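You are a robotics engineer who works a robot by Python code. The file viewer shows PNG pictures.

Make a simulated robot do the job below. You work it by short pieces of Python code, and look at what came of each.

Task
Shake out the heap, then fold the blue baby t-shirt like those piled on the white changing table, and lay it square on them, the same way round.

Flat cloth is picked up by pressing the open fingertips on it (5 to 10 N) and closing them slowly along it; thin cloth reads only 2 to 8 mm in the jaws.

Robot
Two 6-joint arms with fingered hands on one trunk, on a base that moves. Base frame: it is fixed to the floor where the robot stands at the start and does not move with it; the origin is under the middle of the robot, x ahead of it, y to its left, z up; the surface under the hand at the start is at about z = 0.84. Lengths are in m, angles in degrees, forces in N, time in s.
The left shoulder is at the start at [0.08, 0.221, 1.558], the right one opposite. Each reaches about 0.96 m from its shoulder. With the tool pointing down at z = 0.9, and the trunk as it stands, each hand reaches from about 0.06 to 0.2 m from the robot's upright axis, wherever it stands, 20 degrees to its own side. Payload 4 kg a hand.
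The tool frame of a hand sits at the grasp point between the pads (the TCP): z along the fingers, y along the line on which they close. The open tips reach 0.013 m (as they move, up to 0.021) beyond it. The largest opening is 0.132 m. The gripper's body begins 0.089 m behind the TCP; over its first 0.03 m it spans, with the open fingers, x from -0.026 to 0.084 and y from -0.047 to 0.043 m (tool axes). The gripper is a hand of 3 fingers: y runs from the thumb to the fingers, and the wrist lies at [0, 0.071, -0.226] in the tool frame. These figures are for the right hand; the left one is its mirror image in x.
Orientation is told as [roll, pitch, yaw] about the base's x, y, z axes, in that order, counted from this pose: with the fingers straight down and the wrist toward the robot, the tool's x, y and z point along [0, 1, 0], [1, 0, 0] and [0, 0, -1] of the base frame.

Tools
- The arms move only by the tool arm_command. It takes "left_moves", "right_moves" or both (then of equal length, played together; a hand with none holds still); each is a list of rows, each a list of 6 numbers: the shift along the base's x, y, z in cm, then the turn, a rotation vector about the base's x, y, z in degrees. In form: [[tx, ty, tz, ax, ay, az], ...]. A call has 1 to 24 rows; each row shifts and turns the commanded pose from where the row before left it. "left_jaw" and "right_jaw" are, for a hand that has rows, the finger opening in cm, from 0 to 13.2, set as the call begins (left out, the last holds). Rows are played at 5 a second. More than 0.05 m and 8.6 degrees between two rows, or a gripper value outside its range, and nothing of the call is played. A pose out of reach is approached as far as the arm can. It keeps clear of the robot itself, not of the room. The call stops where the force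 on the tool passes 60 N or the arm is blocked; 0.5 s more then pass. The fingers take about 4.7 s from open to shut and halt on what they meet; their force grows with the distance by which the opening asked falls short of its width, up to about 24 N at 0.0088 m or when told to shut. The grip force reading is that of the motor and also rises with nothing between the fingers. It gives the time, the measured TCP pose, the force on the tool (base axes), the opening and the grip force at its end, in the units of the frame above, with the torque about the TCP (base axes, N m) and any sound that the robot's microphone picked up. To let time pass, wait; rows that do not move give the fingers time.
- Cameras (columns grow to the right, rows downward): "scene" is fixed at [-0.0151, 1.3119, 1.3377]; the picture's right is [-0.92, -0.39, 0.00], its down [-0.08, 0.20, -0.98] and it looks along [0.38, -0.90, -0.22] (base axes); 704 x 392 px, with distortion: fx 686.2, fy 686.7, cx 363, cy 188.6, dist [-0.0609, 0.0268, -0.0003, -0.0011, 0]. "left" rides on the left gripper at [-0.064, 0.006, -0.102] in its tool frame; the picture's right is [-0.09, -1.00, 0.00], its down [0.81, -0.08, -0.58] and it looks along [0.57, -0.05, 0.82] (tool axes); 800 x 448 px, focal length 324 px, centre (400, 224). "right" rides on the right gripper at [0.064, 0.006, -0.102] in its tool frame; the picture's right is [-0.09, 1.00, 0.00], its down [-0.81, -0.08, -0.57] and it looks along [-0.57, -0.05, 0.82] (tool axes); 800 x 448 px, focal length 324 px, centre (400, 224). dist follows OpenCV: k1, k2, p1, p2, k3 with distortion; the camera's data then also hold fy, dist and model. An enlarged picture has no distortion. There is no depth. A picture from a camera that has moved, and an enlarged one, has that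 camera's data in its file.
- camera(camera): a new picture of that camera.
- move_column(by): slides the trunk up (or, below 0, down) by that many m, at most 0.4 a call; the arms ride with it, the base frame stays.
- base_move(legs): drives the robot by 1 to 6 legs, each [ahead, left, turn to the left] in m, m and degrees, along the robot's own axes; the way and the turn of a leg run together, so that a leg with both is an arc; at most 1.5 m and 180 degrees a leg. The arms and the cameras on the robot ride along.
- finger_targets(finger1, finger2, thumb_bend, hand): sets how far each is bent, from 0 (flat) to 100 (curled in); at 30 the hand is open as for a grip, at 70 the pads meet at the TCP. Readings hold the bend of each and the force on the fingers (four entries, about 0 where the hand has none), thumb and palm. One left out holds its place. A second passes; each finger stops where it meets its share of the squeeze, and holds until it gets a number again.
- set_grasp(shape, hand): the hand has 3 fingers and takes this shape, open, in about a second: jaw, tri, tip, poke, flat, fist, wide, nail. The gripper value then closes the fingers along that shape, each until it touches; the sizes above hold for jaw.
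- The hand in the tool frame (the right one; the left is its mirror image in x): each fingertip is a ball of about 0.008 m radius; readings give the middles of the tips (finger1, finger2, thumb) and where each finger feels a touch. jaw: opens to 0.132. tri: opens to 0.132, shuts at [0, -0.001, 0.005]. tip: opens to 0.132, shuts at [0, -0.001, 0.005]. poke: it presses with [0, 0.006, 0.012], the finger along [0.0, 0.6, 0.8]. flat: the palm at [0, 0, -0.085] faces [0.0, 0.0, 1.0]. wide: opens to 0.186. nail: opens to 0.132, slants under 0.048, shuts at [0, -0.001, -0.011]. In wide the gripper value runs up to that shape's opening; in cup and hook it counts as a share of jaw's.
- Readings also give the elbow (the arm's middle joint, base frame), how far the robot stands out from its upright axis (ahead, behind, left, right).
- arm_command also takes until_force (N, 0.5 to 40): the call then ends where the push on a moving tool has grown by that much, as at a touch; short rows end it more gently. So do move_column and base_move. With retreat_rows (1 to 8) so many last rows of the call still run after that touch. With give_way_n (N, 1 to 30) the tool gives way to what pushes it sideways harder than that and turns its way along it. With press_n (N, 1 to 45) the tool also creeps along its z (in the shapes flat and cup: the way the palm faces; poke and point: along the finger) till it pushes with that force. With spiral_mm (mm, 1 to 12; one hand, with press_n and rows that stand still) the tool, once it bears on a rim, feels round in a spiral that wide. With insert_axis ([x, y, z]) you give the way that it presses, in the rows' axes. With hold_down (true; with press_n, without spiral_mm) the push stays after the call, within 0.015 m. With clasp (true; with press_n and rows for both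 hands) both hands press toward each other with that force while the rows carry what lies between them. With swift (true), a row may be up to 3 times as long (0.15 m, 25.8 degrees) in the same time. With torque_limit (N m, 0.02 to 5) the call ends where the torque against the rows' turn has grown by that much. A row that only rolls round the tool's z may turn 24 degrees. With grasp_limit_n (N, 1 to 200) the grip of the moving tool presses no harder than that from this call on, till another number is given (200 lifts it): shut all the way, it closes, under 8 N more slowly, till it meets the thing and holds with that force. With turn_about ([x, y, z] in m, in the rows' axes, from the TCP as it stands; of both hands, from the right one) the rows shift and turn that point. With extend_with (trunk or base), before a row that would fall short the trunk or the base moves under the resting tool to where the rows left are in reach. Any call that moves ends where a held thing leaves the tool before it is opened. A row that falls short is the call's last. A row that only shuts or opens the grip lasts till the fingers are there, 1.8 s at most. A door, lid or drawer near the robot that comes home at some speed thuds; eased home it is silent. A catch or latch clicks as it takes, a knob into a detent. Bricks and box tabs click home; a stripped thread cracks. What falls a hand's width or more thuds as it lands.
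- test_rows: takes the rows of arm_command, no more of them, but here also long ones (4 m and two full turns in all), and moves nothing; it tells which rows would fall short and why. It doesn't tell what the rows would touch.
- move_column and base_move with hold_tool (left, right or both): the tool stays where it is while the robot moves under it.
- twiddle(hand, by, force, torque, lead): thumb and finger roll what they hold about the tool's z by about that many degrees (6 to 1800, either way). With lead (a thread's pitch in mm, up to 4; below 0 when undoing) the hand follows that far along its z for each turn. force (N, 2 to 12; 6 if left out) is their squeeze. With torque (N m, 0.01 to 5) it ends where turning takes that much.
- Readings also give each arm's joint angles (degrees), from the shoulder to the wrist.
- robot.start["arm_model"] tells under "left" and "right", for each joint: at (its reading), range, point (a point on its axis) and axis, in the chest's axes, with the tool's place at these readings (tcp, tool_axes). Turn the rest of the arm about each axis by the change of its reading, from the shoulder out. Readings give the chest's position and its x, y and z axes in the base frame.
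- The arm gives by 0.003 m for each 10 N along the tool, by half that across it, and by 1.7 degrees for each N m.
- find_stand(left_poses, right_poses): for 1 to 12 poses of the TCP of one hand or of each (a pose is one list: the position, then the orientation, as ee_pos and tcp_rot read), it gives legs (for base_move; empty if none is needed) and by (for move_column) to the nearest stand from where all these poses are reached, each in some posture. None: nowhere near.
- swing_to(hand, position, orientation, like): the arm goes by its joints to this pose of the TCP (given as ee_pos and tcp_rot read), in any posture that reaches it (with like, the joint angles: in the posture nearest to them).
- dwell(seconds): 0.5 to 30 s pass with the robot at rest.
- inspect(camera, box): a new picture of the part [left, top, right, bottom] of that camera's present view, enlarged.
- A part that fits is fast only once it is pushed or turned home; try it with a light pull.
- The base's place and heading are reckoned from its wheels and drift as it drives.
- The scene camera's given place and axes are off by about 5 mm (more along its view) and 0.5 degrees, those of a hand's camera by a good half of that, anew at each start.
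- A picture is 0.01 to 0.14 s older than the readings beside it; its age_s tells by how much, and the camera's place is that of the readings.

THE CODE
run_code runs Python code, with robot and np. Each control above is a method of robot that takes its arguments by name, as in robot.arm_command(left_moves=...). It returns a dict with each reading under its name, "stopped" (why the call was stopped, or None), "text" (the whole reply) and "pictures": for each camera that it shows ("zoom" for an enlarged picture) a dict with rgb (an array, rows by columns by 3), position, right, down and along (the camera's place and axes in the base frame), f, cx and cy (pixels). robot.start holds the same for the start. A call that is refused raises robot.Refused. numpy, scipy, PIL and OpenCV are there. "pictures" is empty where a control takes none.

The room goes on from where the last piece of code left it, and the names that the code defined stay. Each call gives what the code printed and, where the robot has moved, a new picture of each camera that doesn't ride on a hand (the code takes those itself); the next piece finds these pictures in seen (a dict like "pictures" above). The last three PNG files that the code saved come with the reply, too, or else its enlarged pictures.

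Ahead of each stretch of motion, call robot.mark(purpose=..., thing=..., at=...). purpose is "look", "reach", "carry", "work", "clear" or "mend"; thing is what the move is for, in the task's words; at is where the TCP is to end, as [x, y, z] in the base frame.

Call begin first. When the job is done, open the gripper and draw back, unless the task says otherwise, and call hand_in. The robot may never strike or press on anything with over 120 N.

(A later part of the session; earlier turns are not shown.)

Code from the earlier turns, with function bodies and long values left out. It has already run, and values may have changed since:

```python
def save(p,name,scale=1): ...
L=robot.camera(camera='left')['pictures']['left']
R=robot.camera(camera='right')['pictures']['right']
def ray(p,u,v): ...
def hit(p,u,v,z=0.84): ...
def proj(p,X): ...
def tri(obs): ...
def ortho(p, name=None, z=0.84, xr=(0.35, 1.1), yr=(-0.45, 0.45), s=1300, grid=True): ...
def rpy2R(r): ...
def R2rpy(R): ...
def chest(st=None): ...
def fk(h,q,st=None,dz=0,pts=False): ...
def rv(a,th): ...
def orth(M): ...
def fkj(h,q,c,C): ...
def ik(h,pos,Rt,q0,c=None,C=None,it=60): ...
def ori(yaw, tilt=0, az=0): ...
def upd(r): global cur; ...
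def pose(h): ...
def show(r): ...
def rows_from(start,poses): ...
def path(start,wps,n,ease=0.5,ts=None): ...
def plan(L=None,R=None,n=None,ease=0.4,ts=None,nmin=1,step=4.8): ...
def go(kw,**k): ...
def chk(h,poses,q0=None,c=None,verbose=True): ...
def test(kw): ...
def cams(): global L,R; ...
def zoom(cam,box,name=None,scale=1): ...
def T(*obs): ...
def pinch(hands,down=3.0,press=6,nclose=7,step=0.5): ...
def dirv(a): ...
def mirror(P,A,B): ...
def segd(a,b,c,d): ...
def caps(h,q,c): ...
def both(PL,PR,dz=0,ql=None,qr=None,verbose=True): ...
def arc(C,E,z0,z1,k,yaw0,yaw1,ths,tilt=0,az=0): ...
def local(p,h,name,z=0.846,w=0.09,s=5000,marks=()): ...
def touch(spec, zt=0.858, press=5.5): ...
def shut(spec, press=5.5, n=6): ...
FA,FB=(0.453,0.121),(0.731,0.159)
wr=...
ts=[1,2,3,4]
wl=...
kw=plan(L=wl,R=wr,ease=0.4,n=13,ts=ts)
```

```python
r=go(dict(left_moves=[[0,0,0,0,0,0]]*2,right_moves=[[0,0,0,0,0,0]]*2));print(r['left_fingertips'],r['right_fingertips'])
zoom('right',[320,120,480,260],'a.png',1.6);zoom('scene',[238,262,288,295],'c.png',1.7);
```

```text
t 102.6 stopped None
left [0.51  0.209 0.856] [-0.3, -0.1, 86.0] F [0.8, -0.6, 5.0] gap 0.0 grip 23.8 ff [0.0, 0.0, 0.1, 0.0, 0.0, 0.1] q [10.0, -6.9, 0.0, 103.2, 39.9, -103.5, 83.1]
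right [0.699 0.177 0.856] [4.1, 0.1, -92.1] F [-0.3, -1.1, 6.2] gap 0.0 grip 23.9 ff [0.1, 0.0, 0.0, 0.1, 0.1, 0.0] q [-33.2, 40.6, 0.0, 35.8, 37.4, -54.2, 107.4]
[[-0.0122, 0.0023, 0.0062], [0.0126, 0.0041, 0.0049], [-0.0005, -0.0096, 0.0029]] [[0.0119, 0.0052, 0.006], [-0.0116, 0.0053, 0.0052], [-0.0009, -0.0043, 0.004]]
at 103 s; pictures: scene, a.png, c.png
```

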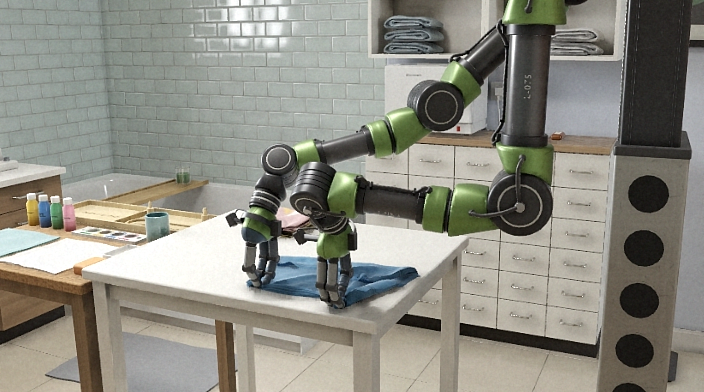

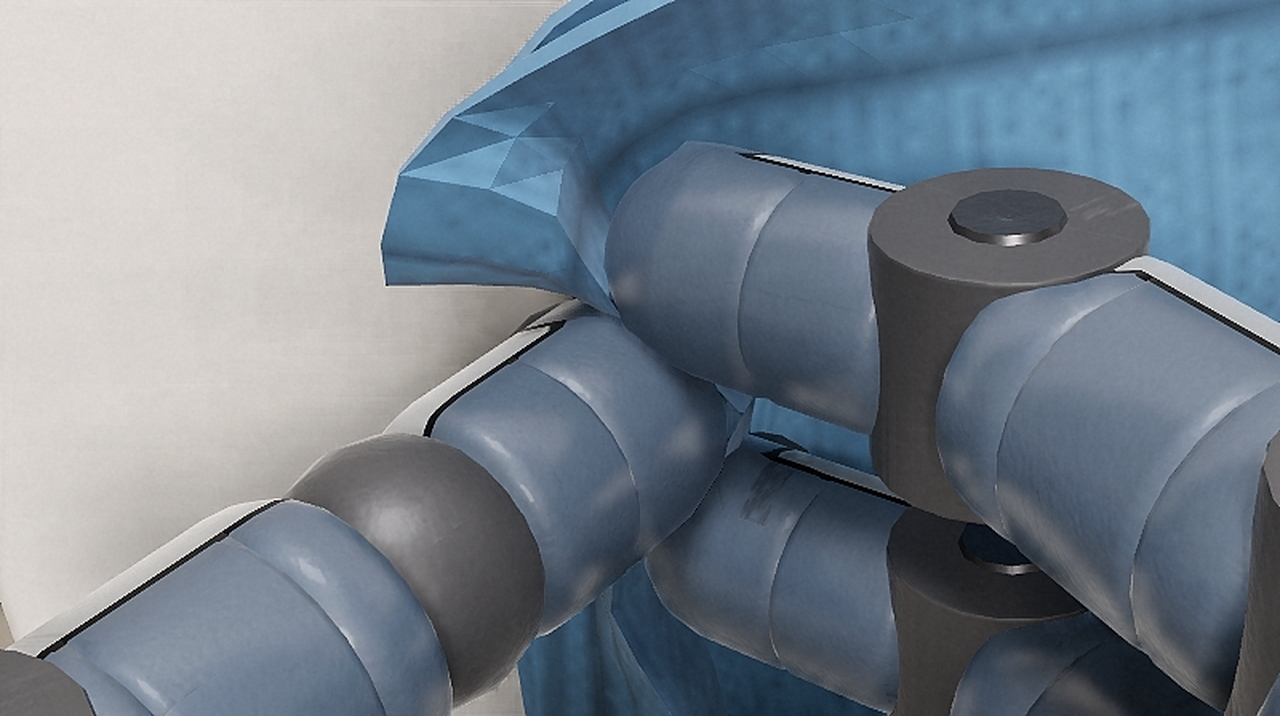

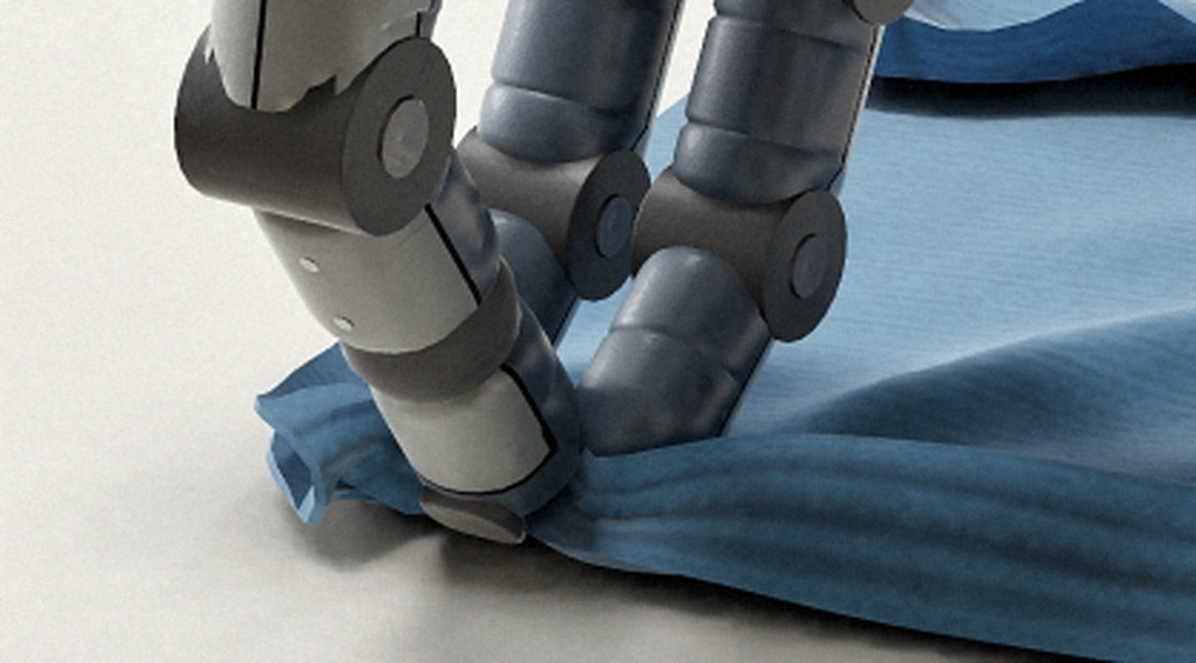

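```python
Cc=pose('left')[0][:2];Ch=pose('right')[0][:2]
Ec=mirror(Cc,FA,FB);Eh=np.array([0.705,0.125]);print(Ec)
robot.mark(purpose='work',thing='blue baby t-shirt: fold the left side in',at=[float(Ec[0]),float(Ec[1]),0.878])
ths=[25,50,80]
PL=arc(Cc,Ec,0.857,0.878,0.88,86,110,ths);PR=arc(Ch,Eh,0.857,0.867,1.1,-92,-90,ths,4,0)
both(PL,PR)
kw=plan(L=PL,R=PR,n=7,ease=0.3)
t=robot.test_rows(**kw)['text'];print(t[:200])
if 'short' not in t:
    r=go(kw)
    cams();save(L,'l.png',1.2);save(R,'r.png',1.2)
    zoom('scene',[220,200,430,318],'z.png',2.2)
```

```text
[0.531 0.051]
[0.511 0.202 0.888] [   9   -6  108   41 -105   90] 0.0 | [0.699 0.174 0.87 ] [-33  40  38  37 -57 108] 0.0 | clear 0.049 cam-wrist
[0.514 0.181 0.914] [   5   -7  112   41 -104   99] 0.0 | [0.7   0.167 0.881] [-32  39  43  36 -60 110] 0.0 | clear 0.045 cam-wrist
[0.519 0.144 0.935] [  -1   -6  115   40 -100  109] 0.0 | [0.702 0.155 0.889] [-31  37  48  36 -63 110] 0.0 | clear 0.039 cam-wrist
every row is in reach
left fingertips at the last pose, as now bent (base frame): [[0.53, 0.148, 0.927], [0.506, 0.146, 0.928], [0.519, 0.135, 0.93]]
right fingertips at the last pose, as now bent (ba
t 104.5 stopped None
left [0.519 0.144 0.933] [0.2, 0.1, 96.9] F [0.4, 0.0, 0.0] gap 0.0 grip 24.0 ff [0.0, 0.0, 0.0, 0.0, 0.1, 0.2] q [-1.2, -6.8, 0.0, 116.2, 40.3, -99.7, 108.7]
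right [0.701 0.156 0.887] [3.9, 0.0, -91.2] F [-0.6, 0.3, -1.0] gap 0.0 grip 24.0 ff [0.0, 0.1, 0.0, 0.0, 0.1, 0.0] q [-31.3, 35.6, 0.0, 50.2, 35.0, -63.5, 111.3]
at 105 s; pictures: scene, l.png, r.png, z.png
```

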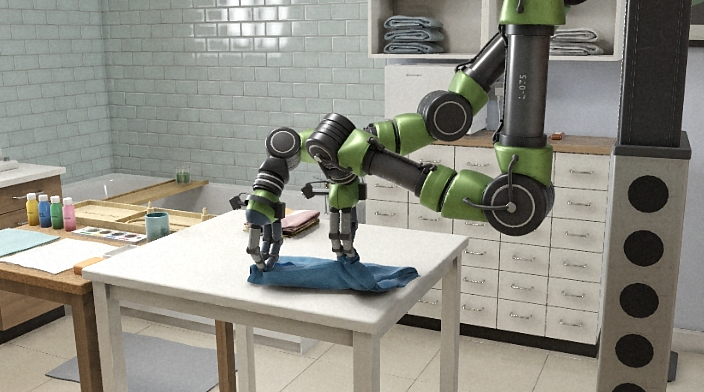

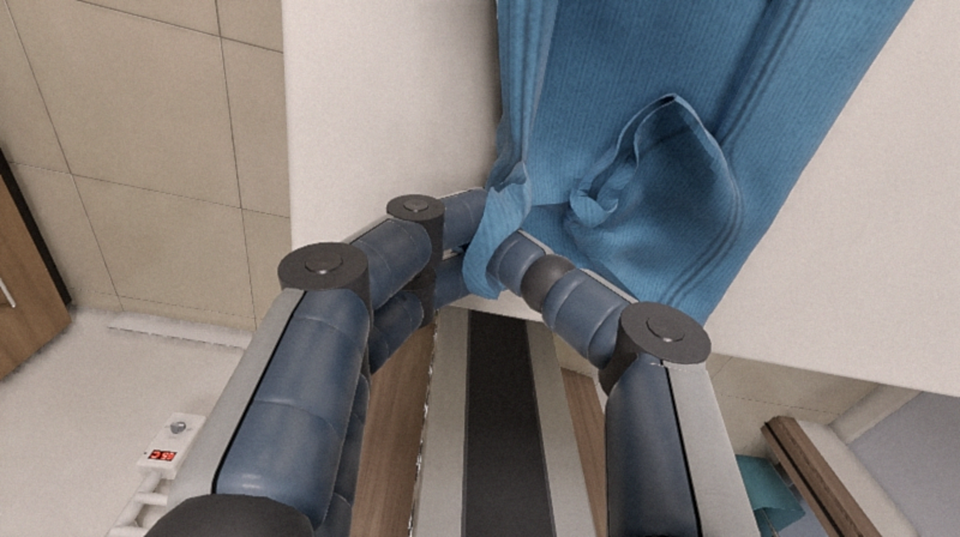

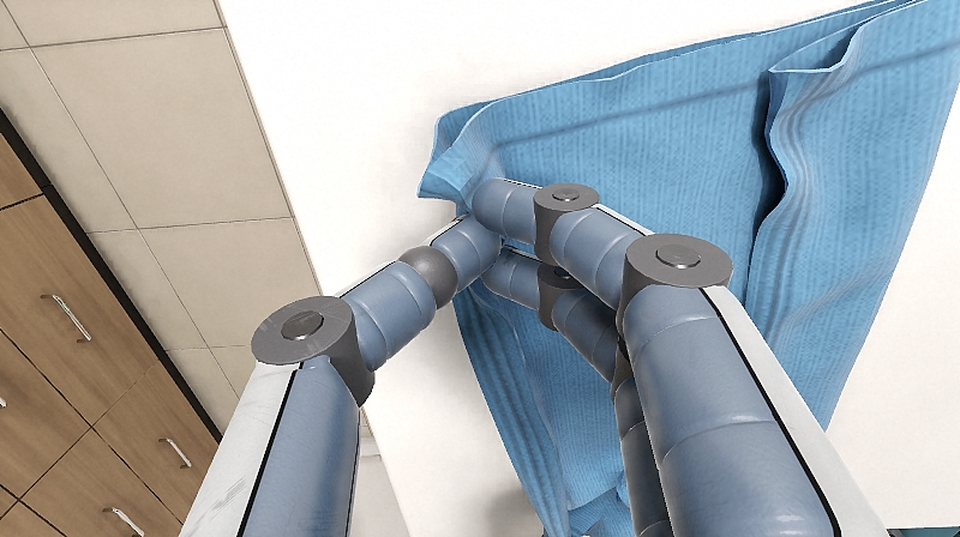

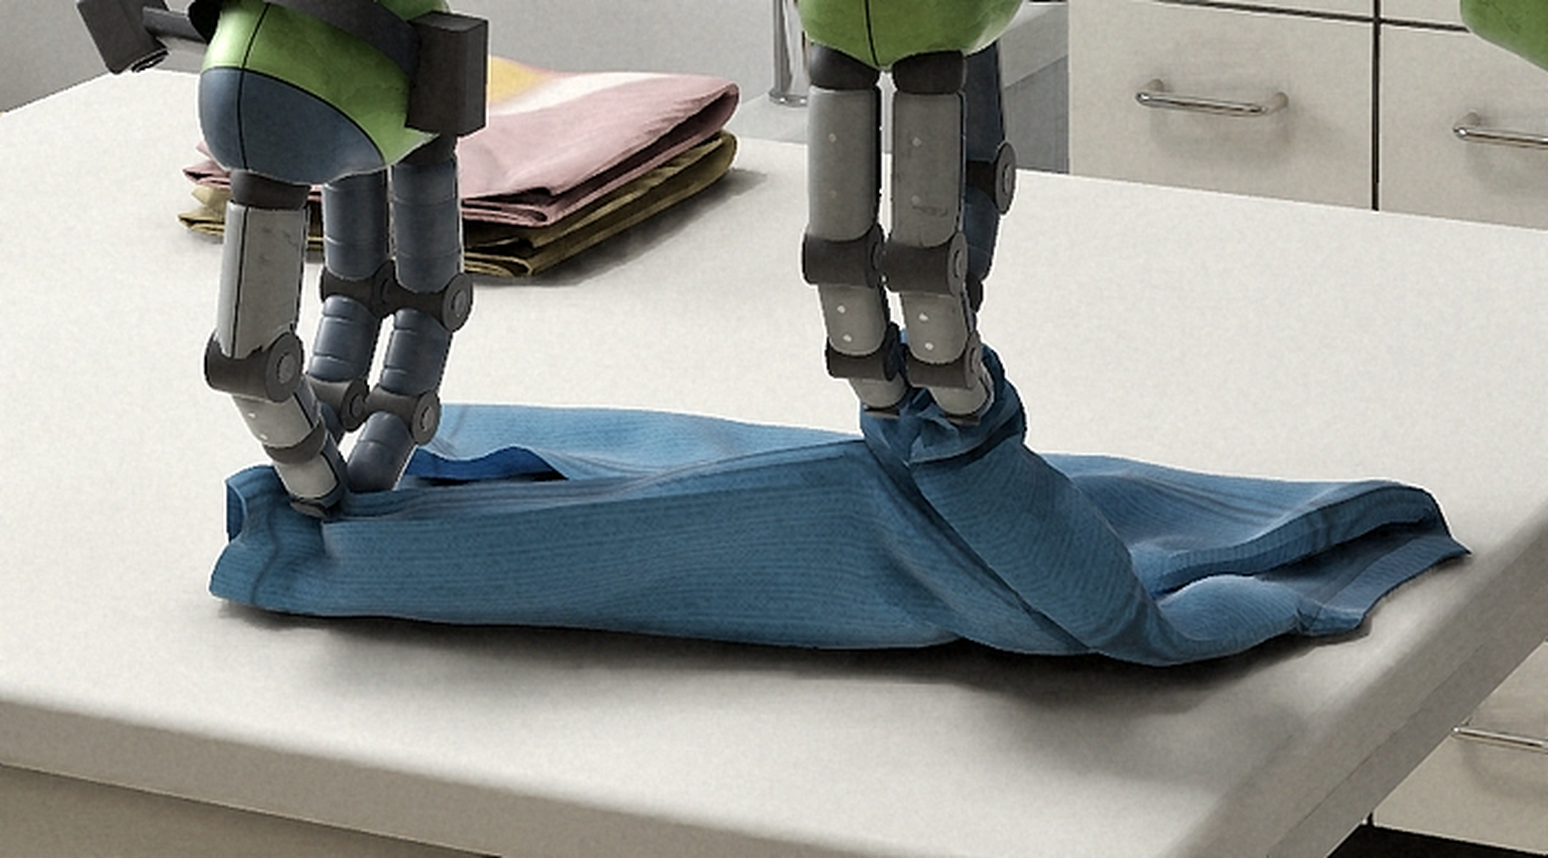

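```python
Eh=np.array([0.706,0.117])
ths=[105,130,155,180]
PL=arc(Cc,Ec,0.857,0.880,0.85,86,110,ths);PR=arc(Ch,Eh,0.857,0.867,0.95,-92,-88,ths,3,0)
both(PL,PR)
kw=plan(L=PL,R=PR,n=9,ease=0.5)
t=robot.test_rows(**kw)['text'];print(t[:200])
if 'short' not in t:
    r=go(kw)
    cams()
    ortho(R,'a.png',z=0.848,xr=(0.40,0.80),yr=(-0.07,0.25),s=2600);ortho(L,'b.png',z=0.85,xr=(0.40,0.62),yr=(-0.07,0.25),s=2600)
    zoom('scene',[220,200,430,318],'z.png',2.2)
```

```text
[0.523 0.11  0.937] [ -7  -6 115  38 -95 116] 0.0 | [0.703 0.139 0.891] [-29  36  50  36 -66 109] 0.0 | clear 0.039 cam-wrist
[0.527 0.079 0.928] [-12  -5 113  35 -89 121] 0.0 | [0.705 0.128 0.887] [-28  35  51  37 -67 107] 0.0 | clear 0.028 wrist-fore
[0.53  0.059 0.908] [-16  -5 110  33 -82 125] 0.0 | [0.706 0.12  0.879] [-27  35  49  37 -67 105] 0.0 | clear 0.026 wrist-fore
[0.531 0.051 0.88 ] [-17  -6 106  32 -76 126] 0.0 | [0.706 0.117 0.867] [-27  36  46  38 -66 103] 0.0 | clear 0.035 wrist-fore
every row is in reach
left fingertips at the last pose, as now bent (base frame): [[0.541, 0.058, 0.874], [0.518, 0.05, 0.875], [0.534, 0.042, 0.877]]
right fingertips at the last pose, as now bent (b
t 107.3 stopped None
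left [0.531 0.051 0.88 ] [0.2, -0.2, 109.9] F [0.3, 0.1, 0.5] gap 0.0 grip 23.8 ff [0.1, 0.0, 0.1, 0.0, 0.0, 0.0] q [-17.8, -6.1, 0.0, 106.5, 31.6, -75.8, 126.6]
right [0.706 0.117 0.867] [3.0, 0.1, -87.8] F [-0.5, -0.6, -0.2] gap 0.0 grip 24.6 ff [0.1, 0.0, 0.1, 0.0, 0.1, 0.0] q [-27.3, 34.5, 0.0, 48.8, 38.1, -66.5, 103.6]
at 107 s; pictures: scene, a.png, b.png, z.png
```

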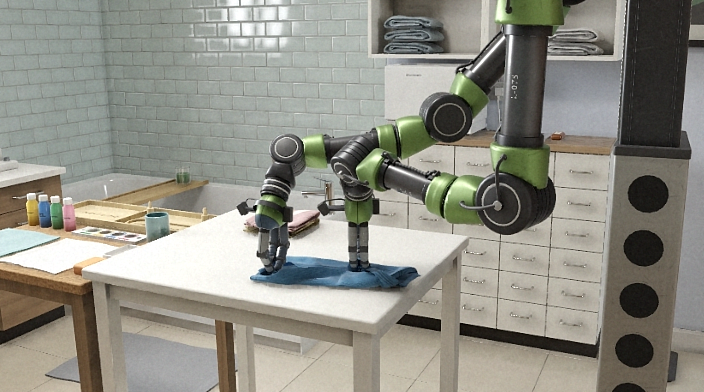

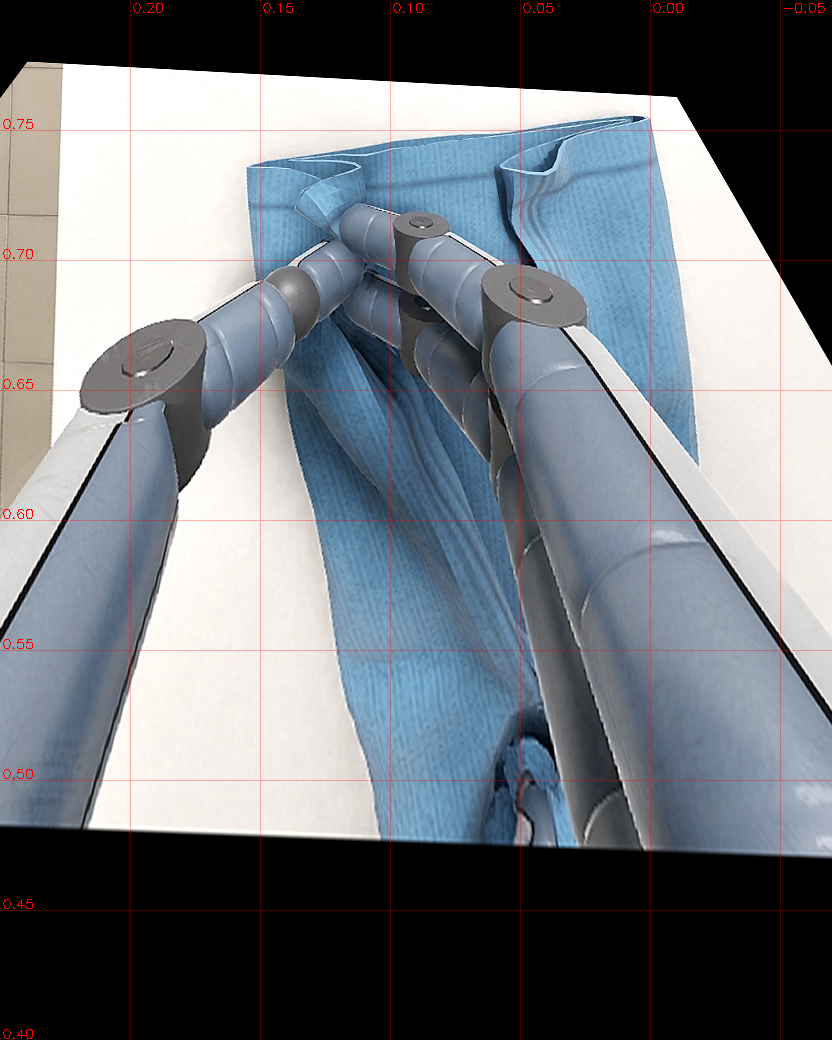

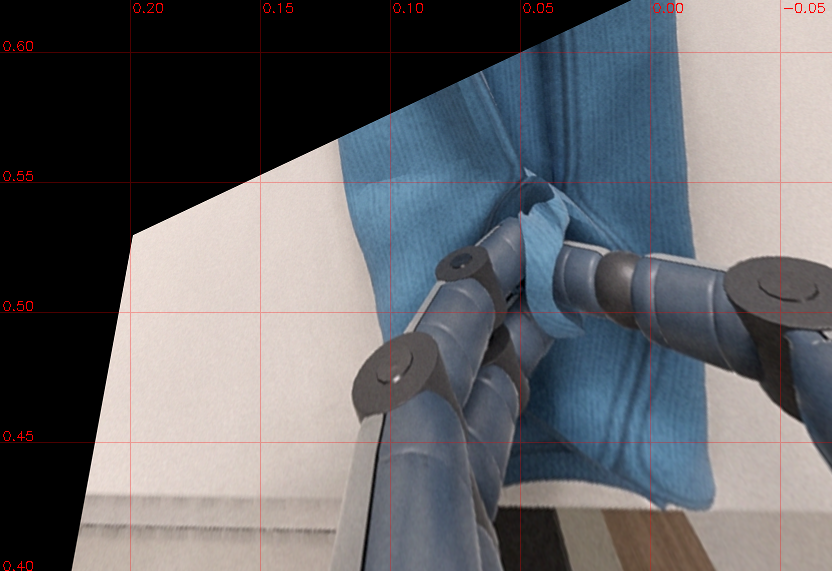

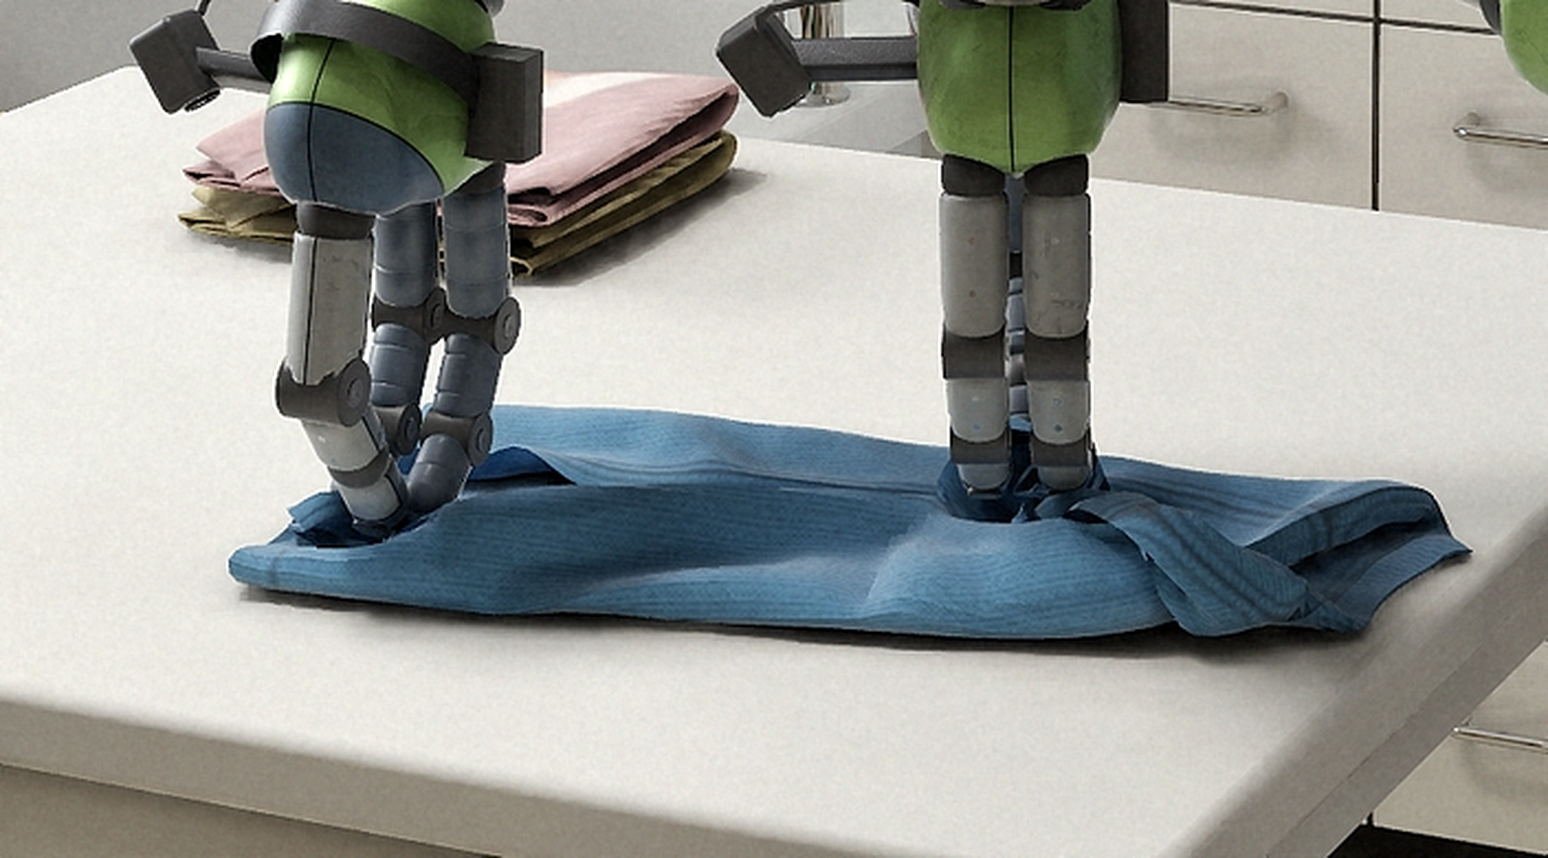

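```python
wl=[((0.528,0.075,0.912),ori(107)),((0.522,0.125,0.922),ori(102)),((0.520,0.140,0.915),ori(100)),((0.523,0.115,0.907),ori(104)),((0.526,0.090,0.882),ori(108))]
kw=plan(L=wl,n=15,ease=0.3)
robot.mark(purpose='work',thing='blue baby t-shirt: fold the left side in',at=[0.526,0.09,0.882])
r=go(kw)
cams()
ortho(R,'a.png',z=0.848,xr=(0.40,0.80),yr=(-0.07,0.25),s=2600);ortho(L,'b.png',z=0.85,xr=(0.40,0.62),yr=(-0.07,0.25),s=2600)
zoom('scene',[220,200,430,318],'z.png',2.2);
```

```text
t 110.8 stopped None
left [0.526 0.09  0.882] [0.0, 0.1, 108.0] F [0.6, 0.0, 0.1] gap 0.0 grip 23.9 ff [0.0, 0.1, 0.0, 0.1, 0.0, 0.0] q [-11.3, -8.1, 0.0, 108.8, 34.6, -80.2, 119.6]
right [0.706 0.117 0.867] [3.0, 0.1, -87.8] F [-0.5, -0.5, 0.1] gap 0.0 grip 23.9 ff [0.0, 0.0, 0.0, 0.0, 0.1, 0.1] q [-27.3, 34.5, 0.0, 48.7, 38.1, -66.5, 103.5]
at 113 s; pictures: scene, a.png, b.png, z.png
```

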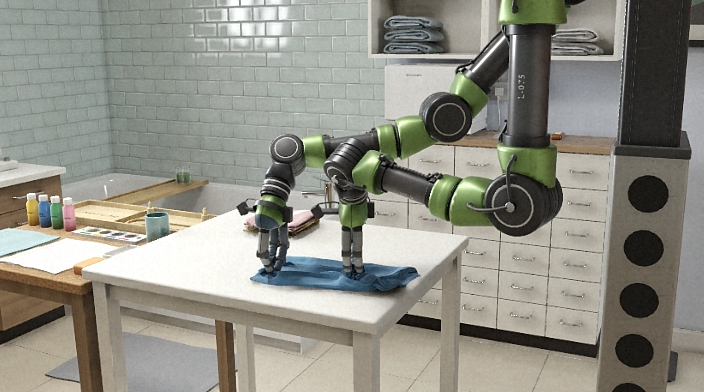

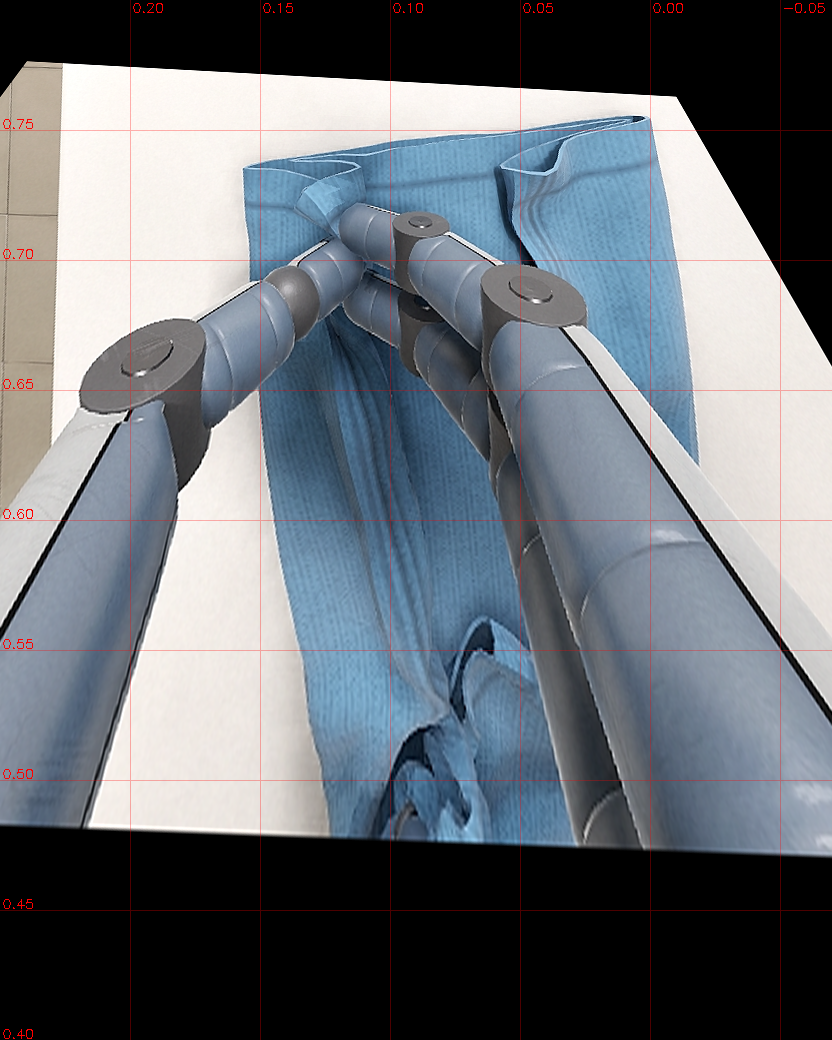

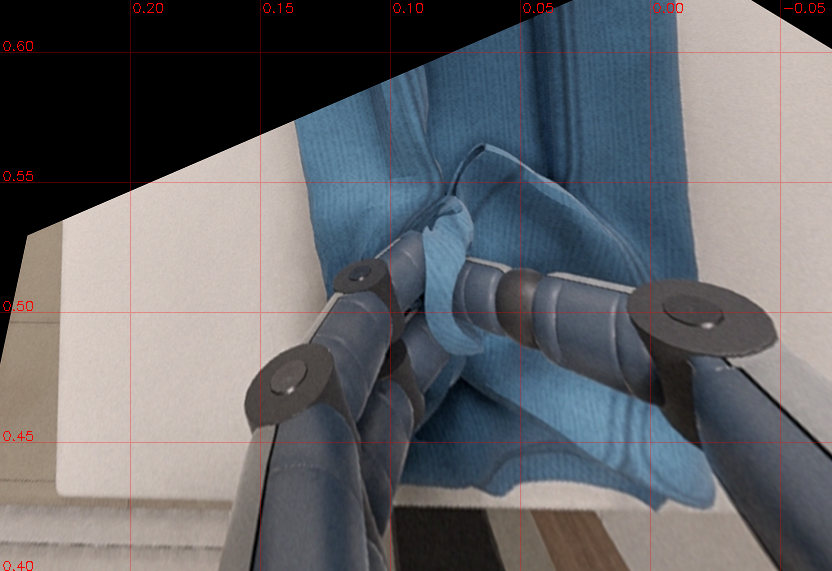

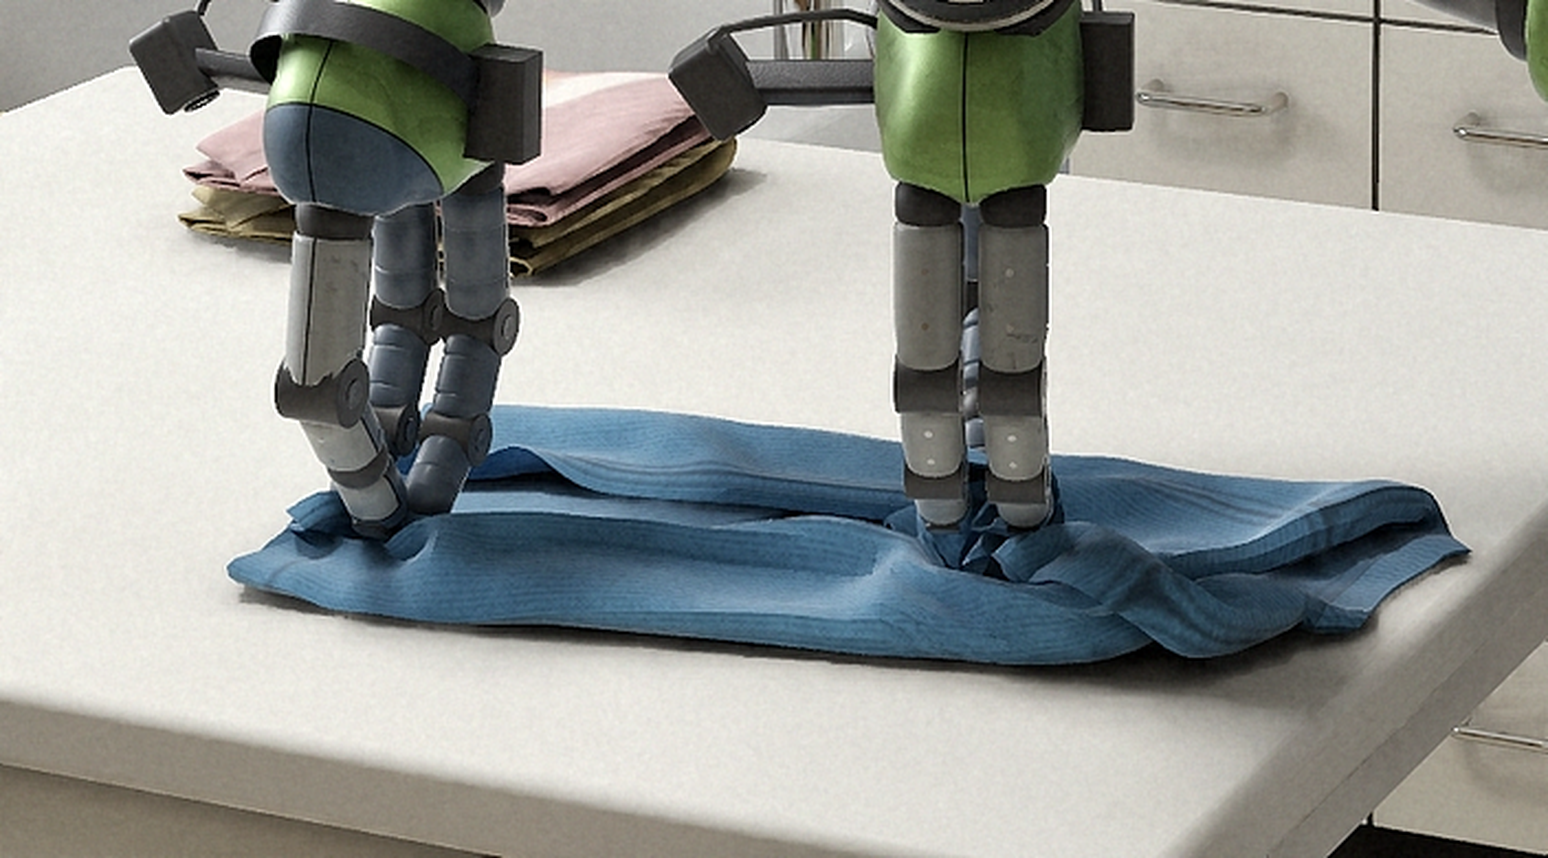

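```python
robot.mark(purpose='clear',thing='blue baby t-shirt, left side',at=[0.53,0.06,0.92])
v=dirv(-80)
rl=[[v[0]*s,v[1]*s,dz,0,0,0] for s,dz in [(0.4,-0.1),(0.5,-0.1),(0.5,-0.1),(0.5,0),(0.5,0),(0.4,0),(0.3,0.3),(0.1,1.0),(0,1.6),(0,1.6)]]
v=dirv(-86)
rr=[[v[0]*s,v[1]*s,dz,0,0,0] for s,dz in [(0.4,0),(0.5,-0.1),(0.5,-0.1),(0.6,0),(0.6,0),(0.5,0),(0.4,0.4),(0.3,1.0),(0.4,1.6),(0.6,1.6)]]
r=go(dict(left_moves=rl,right_moves=rr),left_jaw=3.0,right_jaw=2.4)
cams();save(L,'l.png',1.2);save(R,'r.png',1.2)
zoom('scene',[220,200,430,318],'z.png',2.2);
```

```text
t 116.3 stopped None
left [0.532 0.058 0.924] [-0.1, 0.2, 108.0] F [0.3, 0.4, -0.2] gap 0.0316 grip 0.1 ff [0.0, 0.0, 0.0, 0.0, 0.0, 0.0] q [-16.3, -5.2, 0.0, 113.0, 32.3, -83.4, 127.5]
right [0.709 0.068 0.91 ] [3.0, 0.2, -87.8] F [-0.2, 0.2, -0.8] gap 0.0248 grip 0.0 ff [0.1, 0.0, 0.1, 0.0, 0.0, 0.0] q [-22.8, 29.4, 0.0, 64.5, 37.1, -77.7, 106.6]
at 117 s; pictures: scene, l.png, r.png, z.png
```

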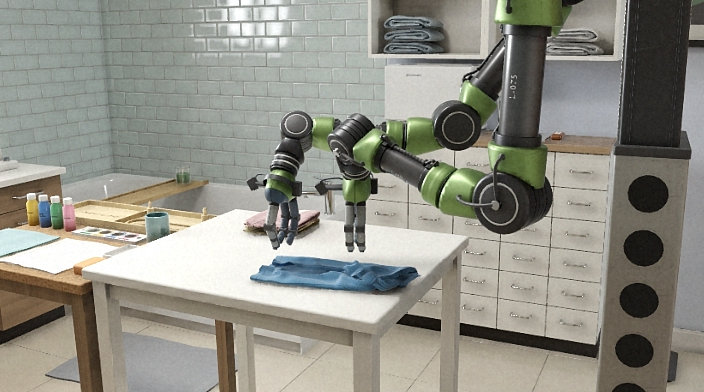

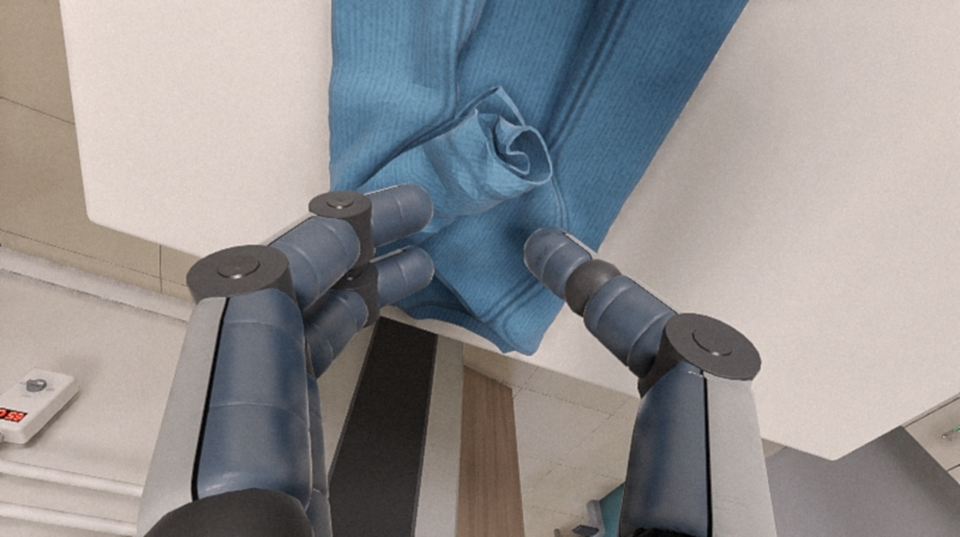

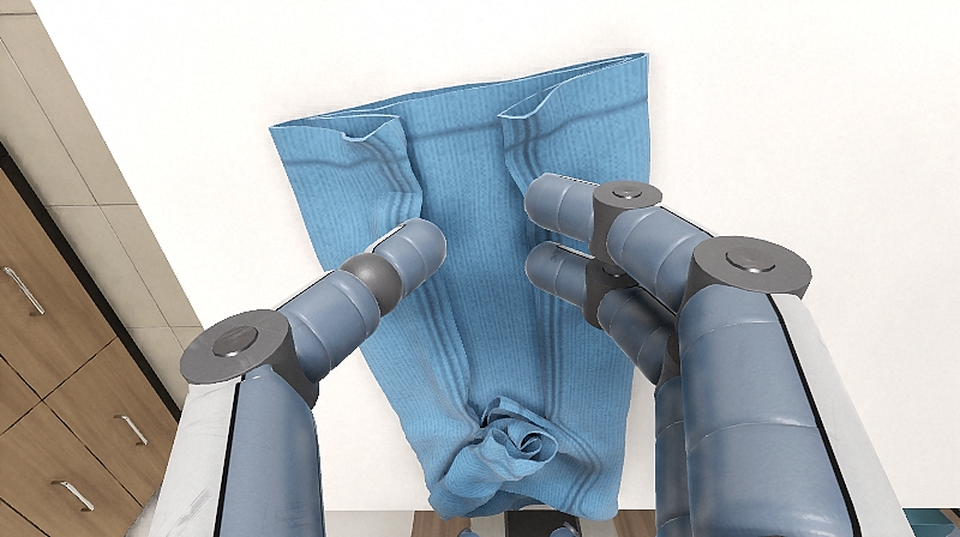

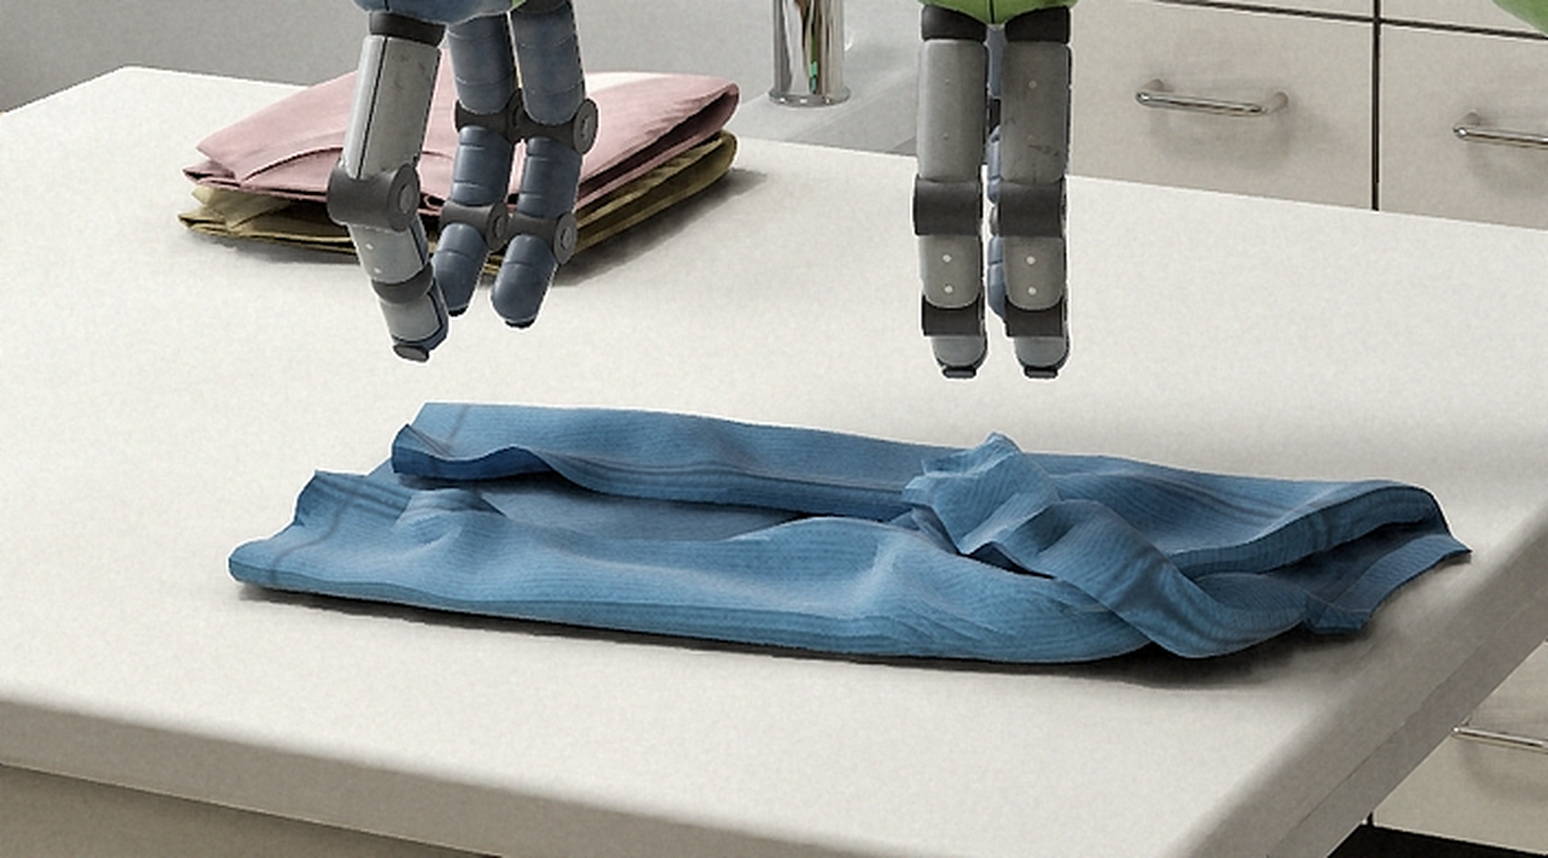

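```python
ZL7=zoom('left',[260,40,500,305],'a.png',2);ZR7=zoom('right',[330,300,540,440],'b.png',1.7);ZS9=zoom('scene',[325,250,425,300],'c.png',2.2)
```

```text
at 117 s; pictures: a.png, b.png, c.png
```

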